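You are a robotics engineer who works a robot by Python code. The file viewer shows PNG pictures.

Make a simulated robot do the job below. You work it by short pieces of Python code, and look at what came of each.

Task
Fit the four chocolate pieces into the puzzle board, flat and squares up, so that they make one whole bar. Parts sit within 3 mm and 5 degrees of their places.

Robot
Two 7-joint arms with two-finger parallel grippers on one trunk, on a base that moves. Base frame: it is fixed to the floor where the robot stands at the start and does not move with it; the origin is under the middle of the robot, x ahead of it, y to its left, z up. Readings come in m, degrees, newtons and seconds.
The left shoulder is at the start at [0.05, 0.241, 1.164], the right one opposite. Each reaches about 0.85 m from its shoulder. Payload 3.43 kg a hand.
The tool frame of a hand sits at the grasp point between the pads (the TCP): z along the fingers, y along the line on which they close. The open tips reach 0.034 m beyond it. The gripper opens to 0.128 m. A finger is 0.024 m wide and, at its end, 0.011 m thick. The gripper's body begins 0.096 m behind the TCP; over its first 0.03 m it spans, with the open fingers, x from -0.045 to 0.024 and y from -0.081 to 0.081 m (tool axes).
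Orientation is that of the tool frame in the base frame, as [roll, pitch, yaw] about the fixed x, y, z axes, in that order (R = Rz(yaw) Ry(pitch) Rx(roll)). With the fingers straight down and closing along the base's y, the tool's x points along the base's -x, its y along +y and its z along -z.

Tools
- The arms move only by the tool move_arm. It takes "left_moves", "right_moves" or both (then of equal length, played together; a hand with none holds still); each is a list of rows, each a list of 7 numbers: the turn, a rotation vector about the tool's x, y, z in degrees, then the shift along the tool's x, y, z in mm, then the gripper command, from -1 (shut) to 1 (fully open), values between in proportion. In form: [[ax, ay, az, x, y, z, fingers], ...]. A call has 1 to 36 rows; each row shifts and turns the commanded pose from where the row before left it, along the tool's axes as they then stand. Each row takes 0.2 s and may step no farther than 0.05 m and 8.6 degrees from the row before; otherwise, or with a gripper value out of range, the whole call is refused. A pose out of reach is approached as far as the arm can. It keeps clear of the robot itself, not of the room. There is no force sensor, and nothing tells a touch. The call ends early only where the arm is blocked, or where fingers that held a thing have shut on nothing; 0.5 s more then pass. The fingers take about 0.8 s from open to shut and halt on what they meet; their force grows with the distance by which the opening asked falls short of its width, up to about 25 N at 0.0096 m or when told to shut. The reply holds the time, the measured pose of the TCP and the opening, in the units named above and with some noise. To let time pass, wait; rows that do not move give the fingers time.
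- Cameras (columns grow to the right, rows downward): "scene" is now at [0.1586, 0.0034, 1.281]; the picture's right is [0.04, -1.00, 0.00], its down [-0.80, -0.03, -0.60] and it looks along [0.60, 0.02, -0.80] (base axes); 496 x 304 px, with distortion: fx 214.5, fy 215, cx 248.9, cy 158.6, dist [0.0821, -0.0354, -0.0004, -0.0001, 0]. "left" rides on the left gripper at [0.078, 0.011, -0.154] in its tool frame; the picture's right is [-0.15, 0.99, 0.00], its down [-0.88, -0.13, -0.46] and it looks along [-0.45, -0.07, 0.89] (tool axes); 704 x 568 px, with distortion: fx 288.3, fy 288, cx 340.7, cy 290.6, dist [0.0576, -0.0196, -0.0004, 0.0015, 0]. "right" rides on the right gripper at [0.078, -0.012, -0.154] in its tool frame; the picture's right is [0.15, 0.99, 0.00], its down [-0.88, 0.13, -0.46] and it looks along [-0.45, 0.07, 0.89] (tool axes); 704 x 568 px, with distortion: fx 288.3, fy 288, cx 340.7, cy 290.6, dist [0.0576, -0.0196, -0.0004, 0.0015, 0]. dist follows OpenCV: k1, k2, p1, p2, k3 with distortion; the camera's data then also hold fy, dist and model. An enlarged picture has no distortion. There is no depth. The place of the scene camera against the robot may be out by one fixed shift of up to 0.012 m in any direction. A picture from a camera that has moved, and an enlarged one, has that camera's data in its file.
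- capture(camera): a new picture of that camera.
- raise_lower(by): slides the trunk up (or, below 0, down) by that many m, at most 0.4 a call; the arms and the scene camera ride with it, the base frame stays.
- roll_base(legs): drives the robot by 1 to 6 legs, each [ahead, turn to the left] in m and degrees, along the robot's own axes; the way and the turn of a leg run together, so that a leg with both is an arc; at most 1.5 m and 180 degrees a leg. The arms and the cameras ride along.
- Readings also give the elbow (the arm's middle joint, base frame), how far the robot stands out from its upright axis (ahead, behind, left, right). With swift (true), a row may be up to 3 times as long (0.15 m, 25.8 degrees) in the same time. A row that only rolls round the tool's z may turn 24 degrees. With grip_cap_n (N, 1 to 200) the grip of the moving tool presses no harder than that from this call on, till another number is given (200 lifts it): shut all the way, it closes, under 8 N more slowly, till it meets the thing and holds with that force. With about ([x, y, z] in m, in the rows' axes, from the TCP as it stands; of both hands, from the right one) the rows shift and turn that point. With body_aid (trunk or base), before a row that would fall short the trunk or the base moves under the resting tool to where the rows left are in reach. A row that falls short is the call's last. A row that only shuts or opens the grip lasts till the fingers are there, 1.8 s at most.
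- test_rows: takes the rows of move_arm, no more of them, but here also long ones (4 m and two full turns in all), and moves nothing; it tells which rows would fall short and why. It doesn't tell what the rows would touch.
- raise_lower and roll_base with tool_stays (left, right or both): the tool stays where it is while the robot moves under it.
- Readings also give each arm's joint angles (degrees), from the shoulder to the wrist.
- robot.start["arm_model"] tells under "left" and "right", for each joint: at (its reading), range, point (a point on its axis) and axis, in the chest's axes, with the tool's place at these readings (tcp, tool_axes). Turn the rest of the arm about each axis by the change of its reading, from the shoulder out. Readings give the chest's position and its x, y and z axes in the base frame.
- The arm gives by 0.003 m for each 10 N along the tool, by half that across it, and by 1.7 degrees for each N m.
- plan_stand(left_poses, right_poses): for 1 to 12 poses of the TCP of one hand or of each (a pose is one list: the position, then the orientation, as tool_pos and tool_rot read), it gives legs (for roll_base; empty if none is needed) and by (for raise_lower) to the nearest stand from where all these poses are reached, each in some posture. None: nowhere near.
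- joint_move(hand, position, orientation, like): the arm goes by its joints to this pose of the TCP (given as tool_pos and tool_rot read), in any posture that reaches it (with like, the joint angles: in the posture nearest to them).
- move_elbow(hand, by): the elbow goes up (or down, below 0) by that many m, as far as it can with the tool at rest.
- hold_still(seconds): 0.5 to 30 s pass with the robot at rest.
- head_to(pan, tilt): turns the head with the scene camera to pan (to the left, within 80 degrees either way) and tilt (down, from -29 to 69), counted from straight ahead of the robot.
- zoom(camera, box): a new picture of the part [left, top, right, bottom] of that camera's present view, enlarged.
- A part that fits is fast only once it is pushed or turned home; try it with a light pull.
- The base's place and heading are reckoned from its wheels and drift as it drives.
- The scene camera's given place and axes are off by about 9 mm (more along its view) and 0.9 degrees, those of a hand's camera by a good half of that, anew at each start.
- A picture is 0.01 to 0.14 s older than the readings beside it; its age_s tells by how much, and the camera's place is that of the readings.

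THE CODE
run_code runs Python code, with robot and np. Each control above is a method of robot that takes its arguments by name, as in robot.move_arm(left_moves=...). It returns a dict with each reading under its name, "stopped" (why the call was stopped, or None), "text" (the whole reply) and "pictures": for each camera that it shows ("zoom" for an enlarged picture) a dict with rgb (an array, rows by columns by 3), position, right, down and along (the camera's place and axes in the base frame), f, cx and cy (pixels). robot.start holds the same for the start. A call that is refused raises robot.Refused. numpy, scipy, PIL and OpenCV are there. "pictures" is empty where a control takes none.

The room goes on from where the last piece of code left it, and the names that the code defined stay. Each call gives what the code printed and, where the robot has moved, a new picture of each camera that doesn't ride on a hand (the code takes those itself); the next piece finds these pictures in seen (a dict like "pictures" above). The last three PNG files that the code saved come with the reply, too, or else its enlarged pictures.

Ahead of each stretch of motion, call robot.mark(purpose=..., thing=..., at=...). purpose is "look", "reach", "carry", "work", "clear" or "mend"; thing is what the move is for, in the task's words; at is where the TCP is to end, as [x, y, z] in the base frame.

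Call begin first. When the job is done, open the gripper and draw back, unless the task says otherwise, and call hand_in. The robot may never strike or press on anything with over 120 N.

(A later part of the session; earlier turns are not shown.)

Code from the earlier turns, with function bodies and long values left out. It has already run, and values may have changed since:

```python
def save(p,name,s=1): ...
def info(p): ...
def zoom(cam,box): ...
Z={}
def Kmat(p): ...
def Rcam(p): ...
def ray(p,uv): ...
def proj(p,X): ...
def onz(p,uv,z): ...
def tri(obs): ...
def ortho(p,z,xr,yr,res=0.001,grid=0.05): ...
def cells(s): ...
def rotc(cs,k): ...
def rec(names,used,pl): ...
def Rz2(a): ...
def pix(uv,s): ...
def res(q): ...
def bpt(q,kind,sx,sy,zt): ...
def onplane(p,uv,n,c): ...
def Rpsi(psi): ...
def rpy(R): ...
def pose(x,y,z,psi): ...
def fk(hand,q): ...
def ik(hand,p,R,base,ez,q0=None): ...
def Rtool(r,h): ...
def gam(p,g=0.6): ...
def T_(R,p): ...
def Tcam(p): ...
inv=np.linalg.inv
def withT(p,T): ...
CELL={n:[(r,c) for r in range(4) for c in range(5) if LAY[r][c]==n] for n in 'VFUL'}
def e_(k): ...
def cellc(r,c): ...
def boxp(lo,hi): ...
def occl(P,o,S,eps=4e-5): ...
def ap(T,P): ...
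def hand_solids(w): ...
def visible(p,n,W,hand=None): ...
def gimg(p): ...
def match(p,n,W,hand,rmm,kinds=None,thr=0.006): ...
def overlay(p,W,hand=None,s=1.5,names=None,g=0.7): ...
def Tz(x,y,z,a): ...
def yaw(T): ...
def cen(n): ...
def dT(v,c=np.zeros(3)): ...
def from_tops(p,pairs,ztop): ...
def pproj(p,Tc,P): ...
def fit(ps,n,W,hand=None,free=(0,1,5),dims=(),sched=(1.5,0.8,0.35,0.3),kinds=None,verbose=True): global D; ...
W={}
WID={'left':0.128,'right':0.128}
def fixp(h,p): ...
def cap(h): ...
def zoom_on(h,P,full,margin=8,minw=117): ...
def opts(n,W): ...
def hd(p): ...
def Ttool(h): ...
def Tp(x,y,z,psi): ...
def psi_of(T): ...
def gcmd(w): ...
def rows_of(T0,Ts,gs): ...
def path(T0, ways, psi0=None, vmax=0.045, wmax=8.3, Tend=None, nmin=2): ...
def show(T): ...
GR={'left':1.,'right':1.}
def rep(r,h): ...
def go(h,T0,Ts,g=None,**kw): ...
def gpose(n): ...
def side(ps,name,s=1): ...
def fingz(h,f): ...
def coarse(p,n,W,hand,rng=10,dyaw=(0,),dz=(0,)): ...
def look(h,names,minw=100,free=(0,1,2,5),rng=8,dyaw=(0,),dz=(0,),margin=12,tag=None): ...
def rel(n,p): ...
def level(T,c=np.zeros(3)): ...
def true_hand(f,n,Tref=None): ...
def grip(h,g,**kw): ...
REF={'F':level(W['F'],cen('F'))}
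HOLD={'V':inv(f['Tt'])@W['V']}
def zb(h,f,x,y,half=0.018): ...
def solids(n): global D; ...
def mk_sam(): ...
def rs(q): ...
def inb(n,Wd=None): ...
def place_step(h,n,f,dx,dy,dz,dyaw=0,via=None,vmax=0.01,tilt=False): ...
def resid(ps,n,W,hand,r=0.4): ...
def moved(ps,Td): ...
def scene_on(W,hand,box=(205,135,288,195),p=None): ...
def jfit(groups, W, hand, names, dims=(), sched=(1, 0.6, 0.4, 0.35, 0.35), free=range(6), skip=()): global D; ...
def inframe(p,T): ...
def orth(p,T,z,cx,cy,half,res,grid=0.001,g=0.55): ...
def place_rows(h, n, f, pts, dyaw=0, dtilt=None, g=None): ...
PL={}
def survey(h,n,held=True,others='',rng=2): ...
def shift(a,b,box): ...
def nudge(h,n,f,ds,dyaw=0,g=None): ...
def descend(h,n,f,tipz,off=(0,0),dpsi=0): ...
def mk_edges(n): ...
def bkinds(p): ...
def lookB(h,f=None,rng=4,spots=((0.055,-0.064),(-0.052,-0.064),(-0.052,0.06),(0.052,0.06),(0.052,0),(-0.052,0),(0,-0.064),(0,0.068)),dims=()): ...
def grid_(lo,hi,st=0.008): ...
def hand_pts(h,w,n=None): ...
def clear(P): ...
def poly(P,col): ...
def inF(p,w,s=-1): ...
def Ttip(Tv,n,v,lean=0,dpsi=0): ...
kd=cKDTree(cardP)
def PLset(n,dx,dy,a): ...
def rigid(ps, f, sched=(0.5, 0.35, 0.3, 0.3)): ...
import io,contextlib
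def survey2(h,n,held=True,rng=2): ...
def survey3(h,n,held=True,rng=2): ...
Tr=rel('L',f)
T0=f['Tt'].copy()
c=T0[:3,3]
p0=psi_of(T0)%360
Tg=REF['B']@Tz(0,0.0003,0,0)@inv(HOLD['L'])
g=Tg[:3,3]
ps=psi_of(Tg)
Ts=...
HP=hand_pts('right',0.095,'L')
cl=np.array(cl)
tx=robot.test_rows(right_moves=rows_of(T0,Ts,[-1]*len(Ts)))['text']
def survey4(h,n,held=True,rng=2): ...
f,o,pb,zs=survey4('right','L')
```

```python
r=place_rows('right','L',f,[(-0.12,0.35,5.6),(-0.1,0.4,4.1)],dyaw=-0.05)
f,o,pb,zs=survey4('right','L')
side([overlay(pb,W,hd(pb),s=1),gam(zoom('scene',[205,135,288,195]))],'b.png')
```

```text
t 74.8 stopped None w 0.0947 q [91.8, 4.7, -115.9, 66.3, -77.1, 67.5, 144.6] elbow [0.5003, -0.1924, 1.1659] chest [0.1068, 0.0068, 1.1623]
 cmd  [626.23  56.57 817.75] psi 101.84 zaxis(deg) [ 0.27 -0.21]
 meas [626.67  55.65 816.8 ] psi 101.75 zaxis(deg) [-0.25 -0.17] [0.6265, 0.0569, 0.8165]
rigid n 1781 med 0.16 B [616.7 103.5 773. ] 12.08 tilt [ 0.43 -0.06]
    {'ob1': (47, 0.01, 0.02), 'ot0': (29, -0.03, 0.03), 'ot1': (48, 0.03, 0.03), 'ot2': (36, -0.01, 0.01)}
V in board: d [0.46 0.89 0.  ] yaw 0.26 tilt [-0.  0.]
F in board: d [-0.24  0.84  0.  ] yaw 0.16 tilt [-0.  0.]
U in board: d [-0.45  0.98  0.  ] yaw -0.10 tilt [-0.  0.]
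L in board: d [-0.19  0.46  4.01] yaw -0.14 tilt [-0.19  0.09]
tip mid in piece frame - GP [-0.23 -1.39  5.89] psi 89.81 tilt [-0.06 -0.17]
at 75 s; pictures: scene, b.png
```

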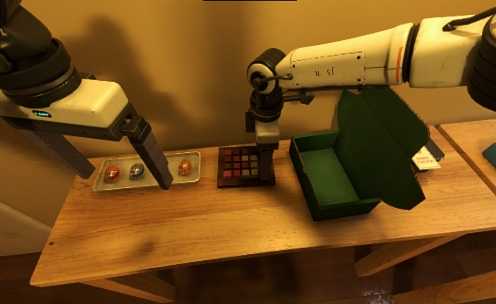

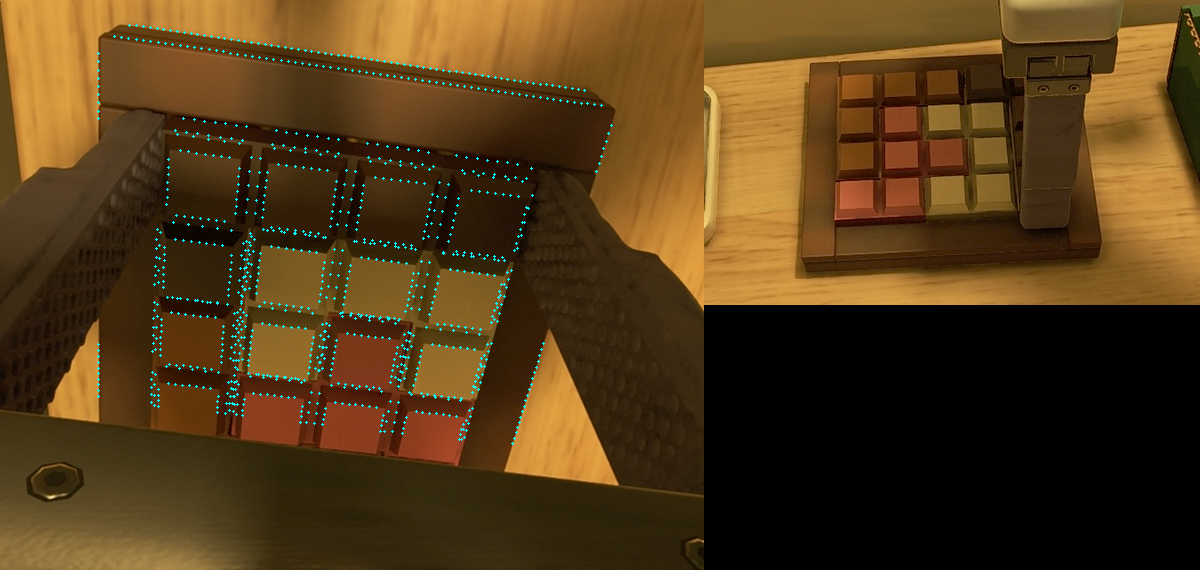

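```python
r=place_rows('right','L',f,[(-0.15,0.46,2.3),(-0.15,0.46,0.7)],dyaw=-0.1)
f,o,pb,zs=survey4('right','L')
Tl=inv(W['B'])@W['L'];assert ap(Tl,cen('L'))[2]<0.002
robot.mark(purpose='clear',thing='dark chocolate piece',at=[0.46,-0.05,1.02])
r=grip('right',gcmd(0.103))
f,o,pb,zs=survey4('right','L')
side([overlay(pb,W,hd(pb),s=1),gam(zoom('scene',[205,135,288,195]))],'b.png')
```

```text
t 75.4 stopped None w 0.0947 q [91.5, 4.7, -116.0, 66.2, -77.2, 67.3, 144.6] elbow [0.4973, -0.1903, 1.1627] chest [0.1068, 0.0068, 1.1623]
 cmd  [626.23  56.62 814.38] psi 101.78 zaxis(deg) [ 0.17 -0.23]
 meas [627.1   56.37 815.87] psi 101.83 zaxis(deg) [-0.24 -0.12] [0.6265, 0.0571, 0.814]
rigid n 1772 med 0.14 B [617.1 104.2 774.6] 12.08 tilt [ 0.44 -0.16]
    {'ob1': (46, 0.0, 0.05), 'ot0': (27, -0.0, 0.05), 'ot1': (48, -0.02, 0.03), 'ot2': (34, 0.01, 0.01)}
V in board: d [ 0.43  1.05 -0.  ] yaw 0.34 tilt [-0. -0.]
F in board: d [-0.26  0.94 -0.  ] yaw 0.26 tilt [-0.  0.]
U in board: d [-0.41  1.09 -0.  ] yaw -0.01 tilt [-0. -0.]
L in board: d [-0.15  0.44  1.64] yaw -0.09 tilt [-0.22  0.28]
tip mid in piece frame - GP [-0.23 -1.38  5.89] psi 89.84 tilt [-0.08 -0.04]
t 76.2 stopped None w 0.1025 q [91.5, 4.6, -116.0, 66.2, -77.2, 67.3, 144.6] elbow [0.4973, -0.1903, 1.1627] chest [0.1067, 0.0068, 1.1623]
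 cmd  [626.23  56.62 814.38] psi 101.78 zaxis(deg) [ 0.17 -0.23]
 meas [627.14  56.49 815.97] psi 101.84 zaxis(deg) [-0.22 -0.11] [0.6265, 0.0572, 0.814]
rigid n 1773 med 0.17 B [617.1 104.3 775. ] 12.07 tilt [ 0.44 -0.2 ]
    {'ob1': (47, -0.0, 0.05), 'ot0': (36, 0.01, 0.03), 'ot1': (48, -0.02, 0.03), 'ot2': (37, -0.01, 0.02)}
V in board: d [0.41 1.04 0.  ] yaw 0.34 tilt [0. 0.]
F in board: d [-0.27  0.94  0.  ] yaw 0.26 tilt [-0.  0.]
U in board: d [-0.43  1.1  -0.  ] yaw -0.02 tilt [-0.  0.]
L in board: d [-0.05  0.44  0.17] yaw -0.09 tilt [-0.08  0.02]
tip mid in piece frame - GP [-0.33 -1.26  7.07] psi 89.86 tilt [ 0.07 -0.32]
at 76 s; pictures: scene, b.png
```

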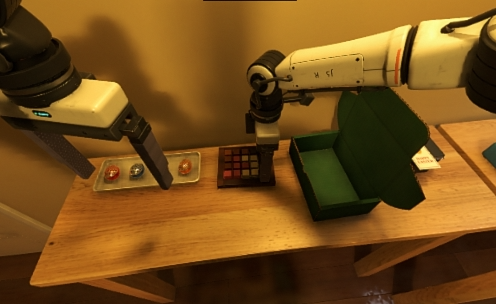

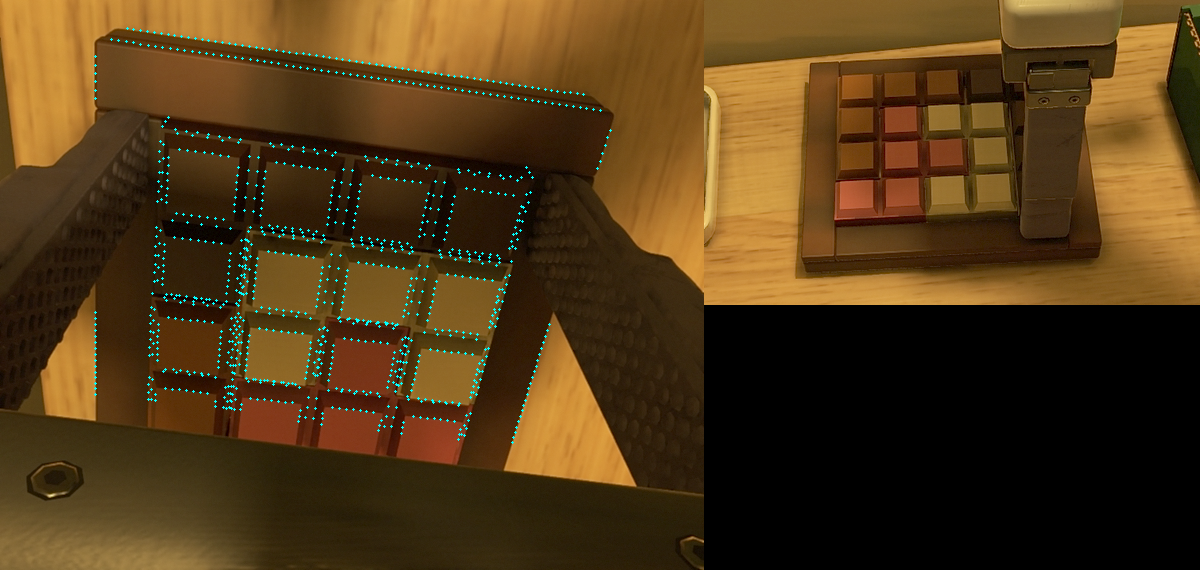

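```python
PLset('L',-0.05,0.3,-0.09)
T0=Tp(*f['Tt'][:3,3],101.8);c=T0[:3,3]
Ts=path(T0,[(c[0],c[1],0.90,101.8),(0.55,0.02,0.99,108),(0.45,-0.08,1.05,125)],vmax=0.04);n=len(Ts)
gs=np.interp(np.arange(n),[3,n-3],[GR['right'],1])
cl=np.array([clear(ap(T,hand_pts('right',(gg+1)*.064))) for T,gg in zip(Ts,gs)]);print(cl.T)
assert cl.min()>0.02
robot.mark(purpose='clear',thing='dark chocolate piece',at=[0.45,-0.08,1.05])
r=go('right',T0,Ts,gs)
W['B']=REF['B'].copy()
for m in PL: W[m]=W['B']@PL[m]
se=zoom('scene',[205,135,288,195]);save({'rgb':gam(se,0.7)},'a.png',2.6)
sp=scene_on(W,None,p=se)
fl=cap('left');pl=zoom_on('left',opts('B',W),fl,margin=6)
W2=dict(W);W2['V']=coarse(pl,'V',W2,hd(pl),7);W2['V']=fit([pl],'V',W2,hd(pl),free=(0,1,2,5),sched=(1,.8,.6,.4),kinds=('top',));pl2=moved([pl],W['V']@inv(W2['V']))[0]
G,Wj=jfit([[pl2],[sp]],W,None,'VFUL',sched=(1,.8,.6,.4,.35),skip=tuple((g,k) for g in(0,1) for k in('ob0','ob1','ob2','ob3','if0','if1','if2','if3','ot2','sb','sv')))
for m in 'VFUL': inb(m,Wj)
side([gam(pl,0.7),overlay(G[1][0],Wj,None,s=1.5)],'b.png')
sf=robot.capture(camera='scene')['pictures']['scene'];save(sf,'c.png',3)
s6=zoom('scene',[280,70,496,230]);print('card',shift(Z['s_lid4'],s6,(326,160,352,182)),'box',shift(Z['s_lid4'],s6,(120,230,200,295)))
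```

```text
[[0.065 0.064 0.072 0.091 0.11  0.121 0.127 0.134 0.134 0.127 0.124]
 [0.03  0.035 0.045 0.064 0.087 0.112 0.138 0.165 0.192 0.214 0.226]]
t 78.9 stopped None w 0.128 q [123.7, 40.2, -101.3, 123.5, -62.4, 85.3, 142.4] elbow [0.4199, -0.3783, 1.3001] chest [0.1062, 0.0076, 1.164]
 cmd  [ 450.  -80. 1050.] psi 125.00 zaxis(deg) [0. 0.]
 meas [ 453.19  -79.72 1050.71] psi 125.06 zaxis(deg) [-0.22  0.2 ] [0.4523, -0.0798, 1.0496]
V n 129 med px 0.11 cen [629.1326 142.5717 773.806 ] yaw 12.39 {}
n 2146 med 0.19 {}
V in board: d [0.61 0.95 0.17] yaw 0.03 tilt [0.18 0.3 ]
F in board: d [-0.02  1.02  0.23] yaw -0.10 tilt [0.09 0.42]
U in board: d [-0.28  1.09  0.33] yaw -0.33 tilt [0.07 0.35]
L in board: d [-0.05  0.35  0.34] yaw -0.33 tilt [0.09 0.28]
card [-1.249  -0.6815] box [-0.2532 -0.0774]
at 79 s; pictures: scene, a.png, b.png, c.png
```

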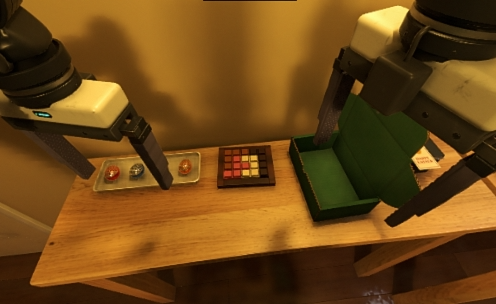

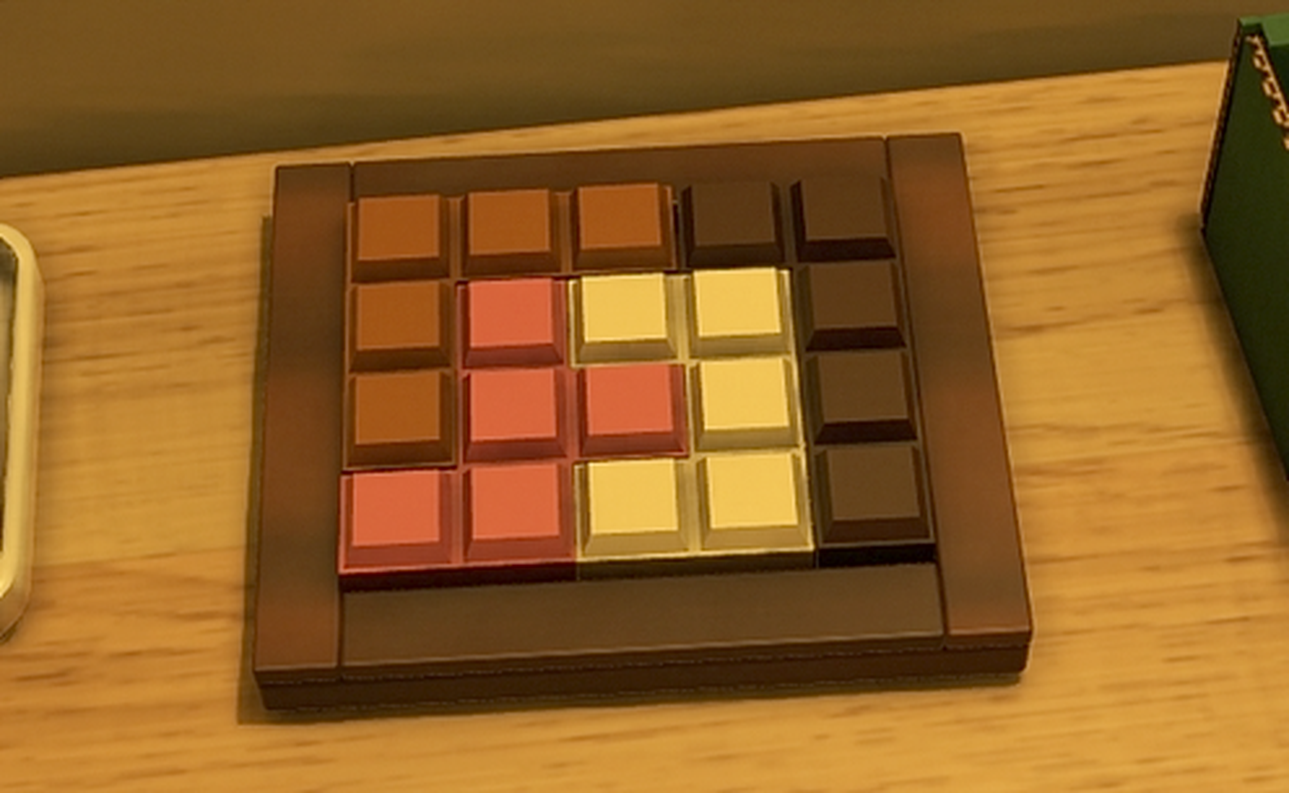

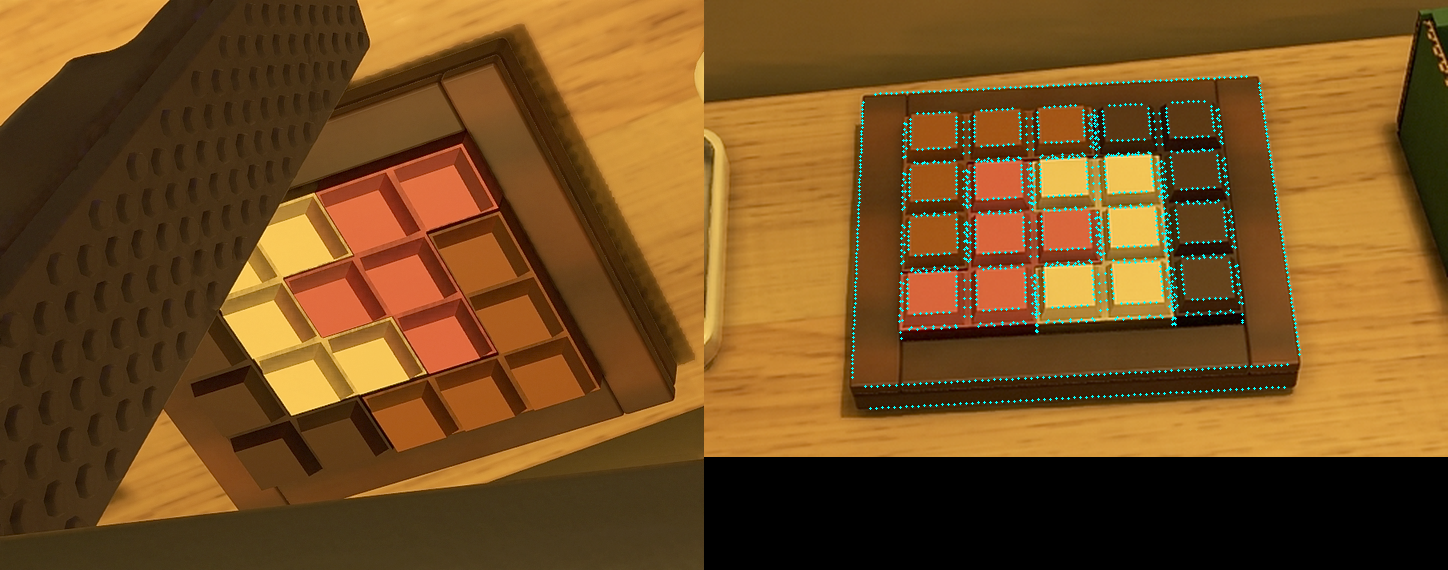

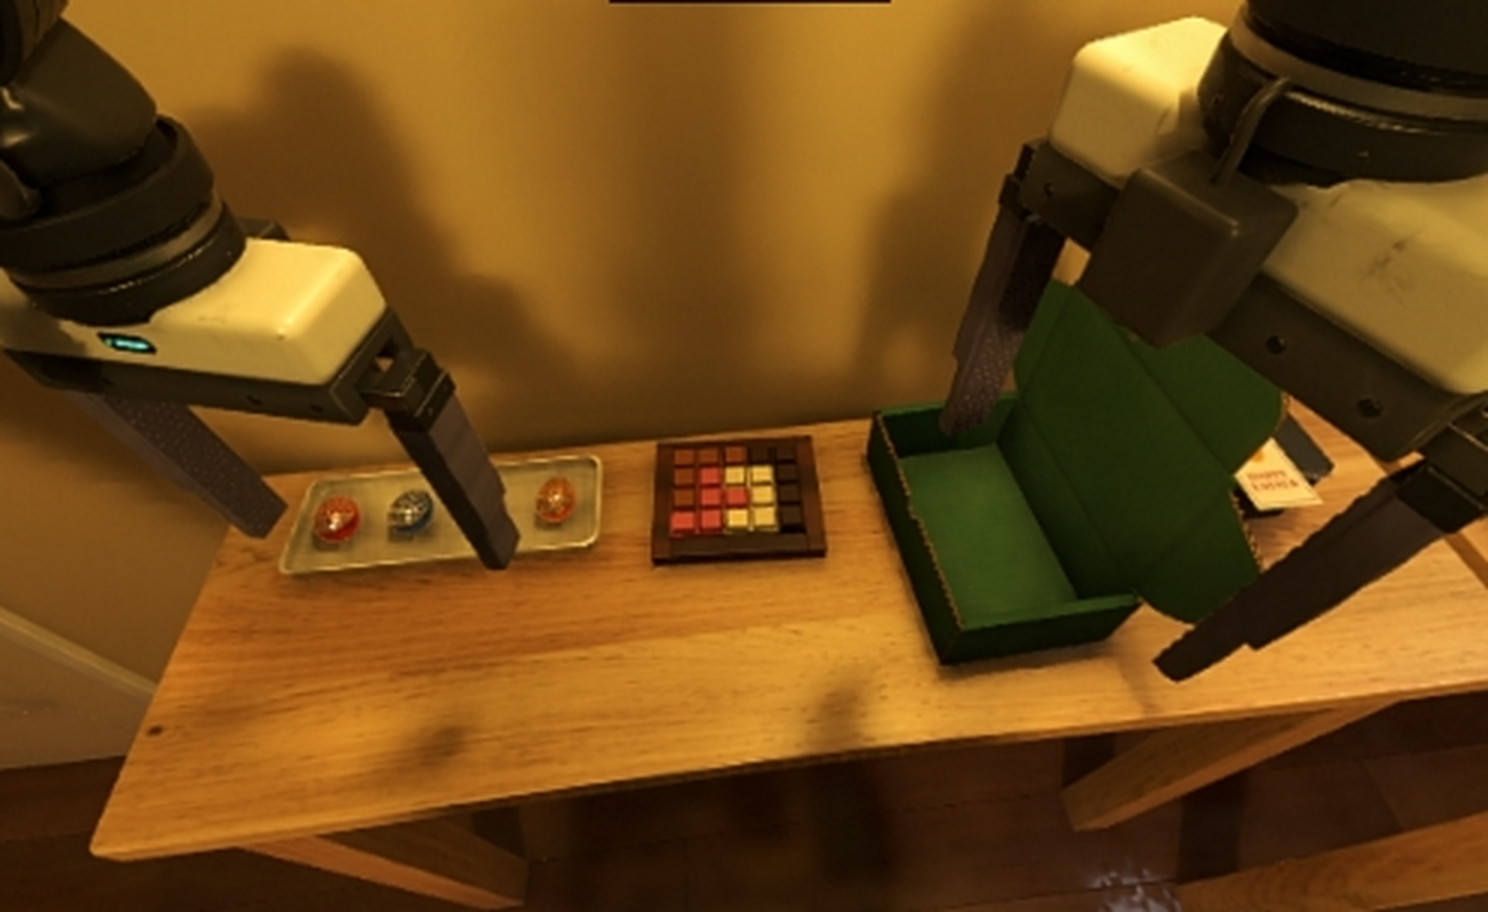

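Request:
hand_in()

```text
Handed in.
```

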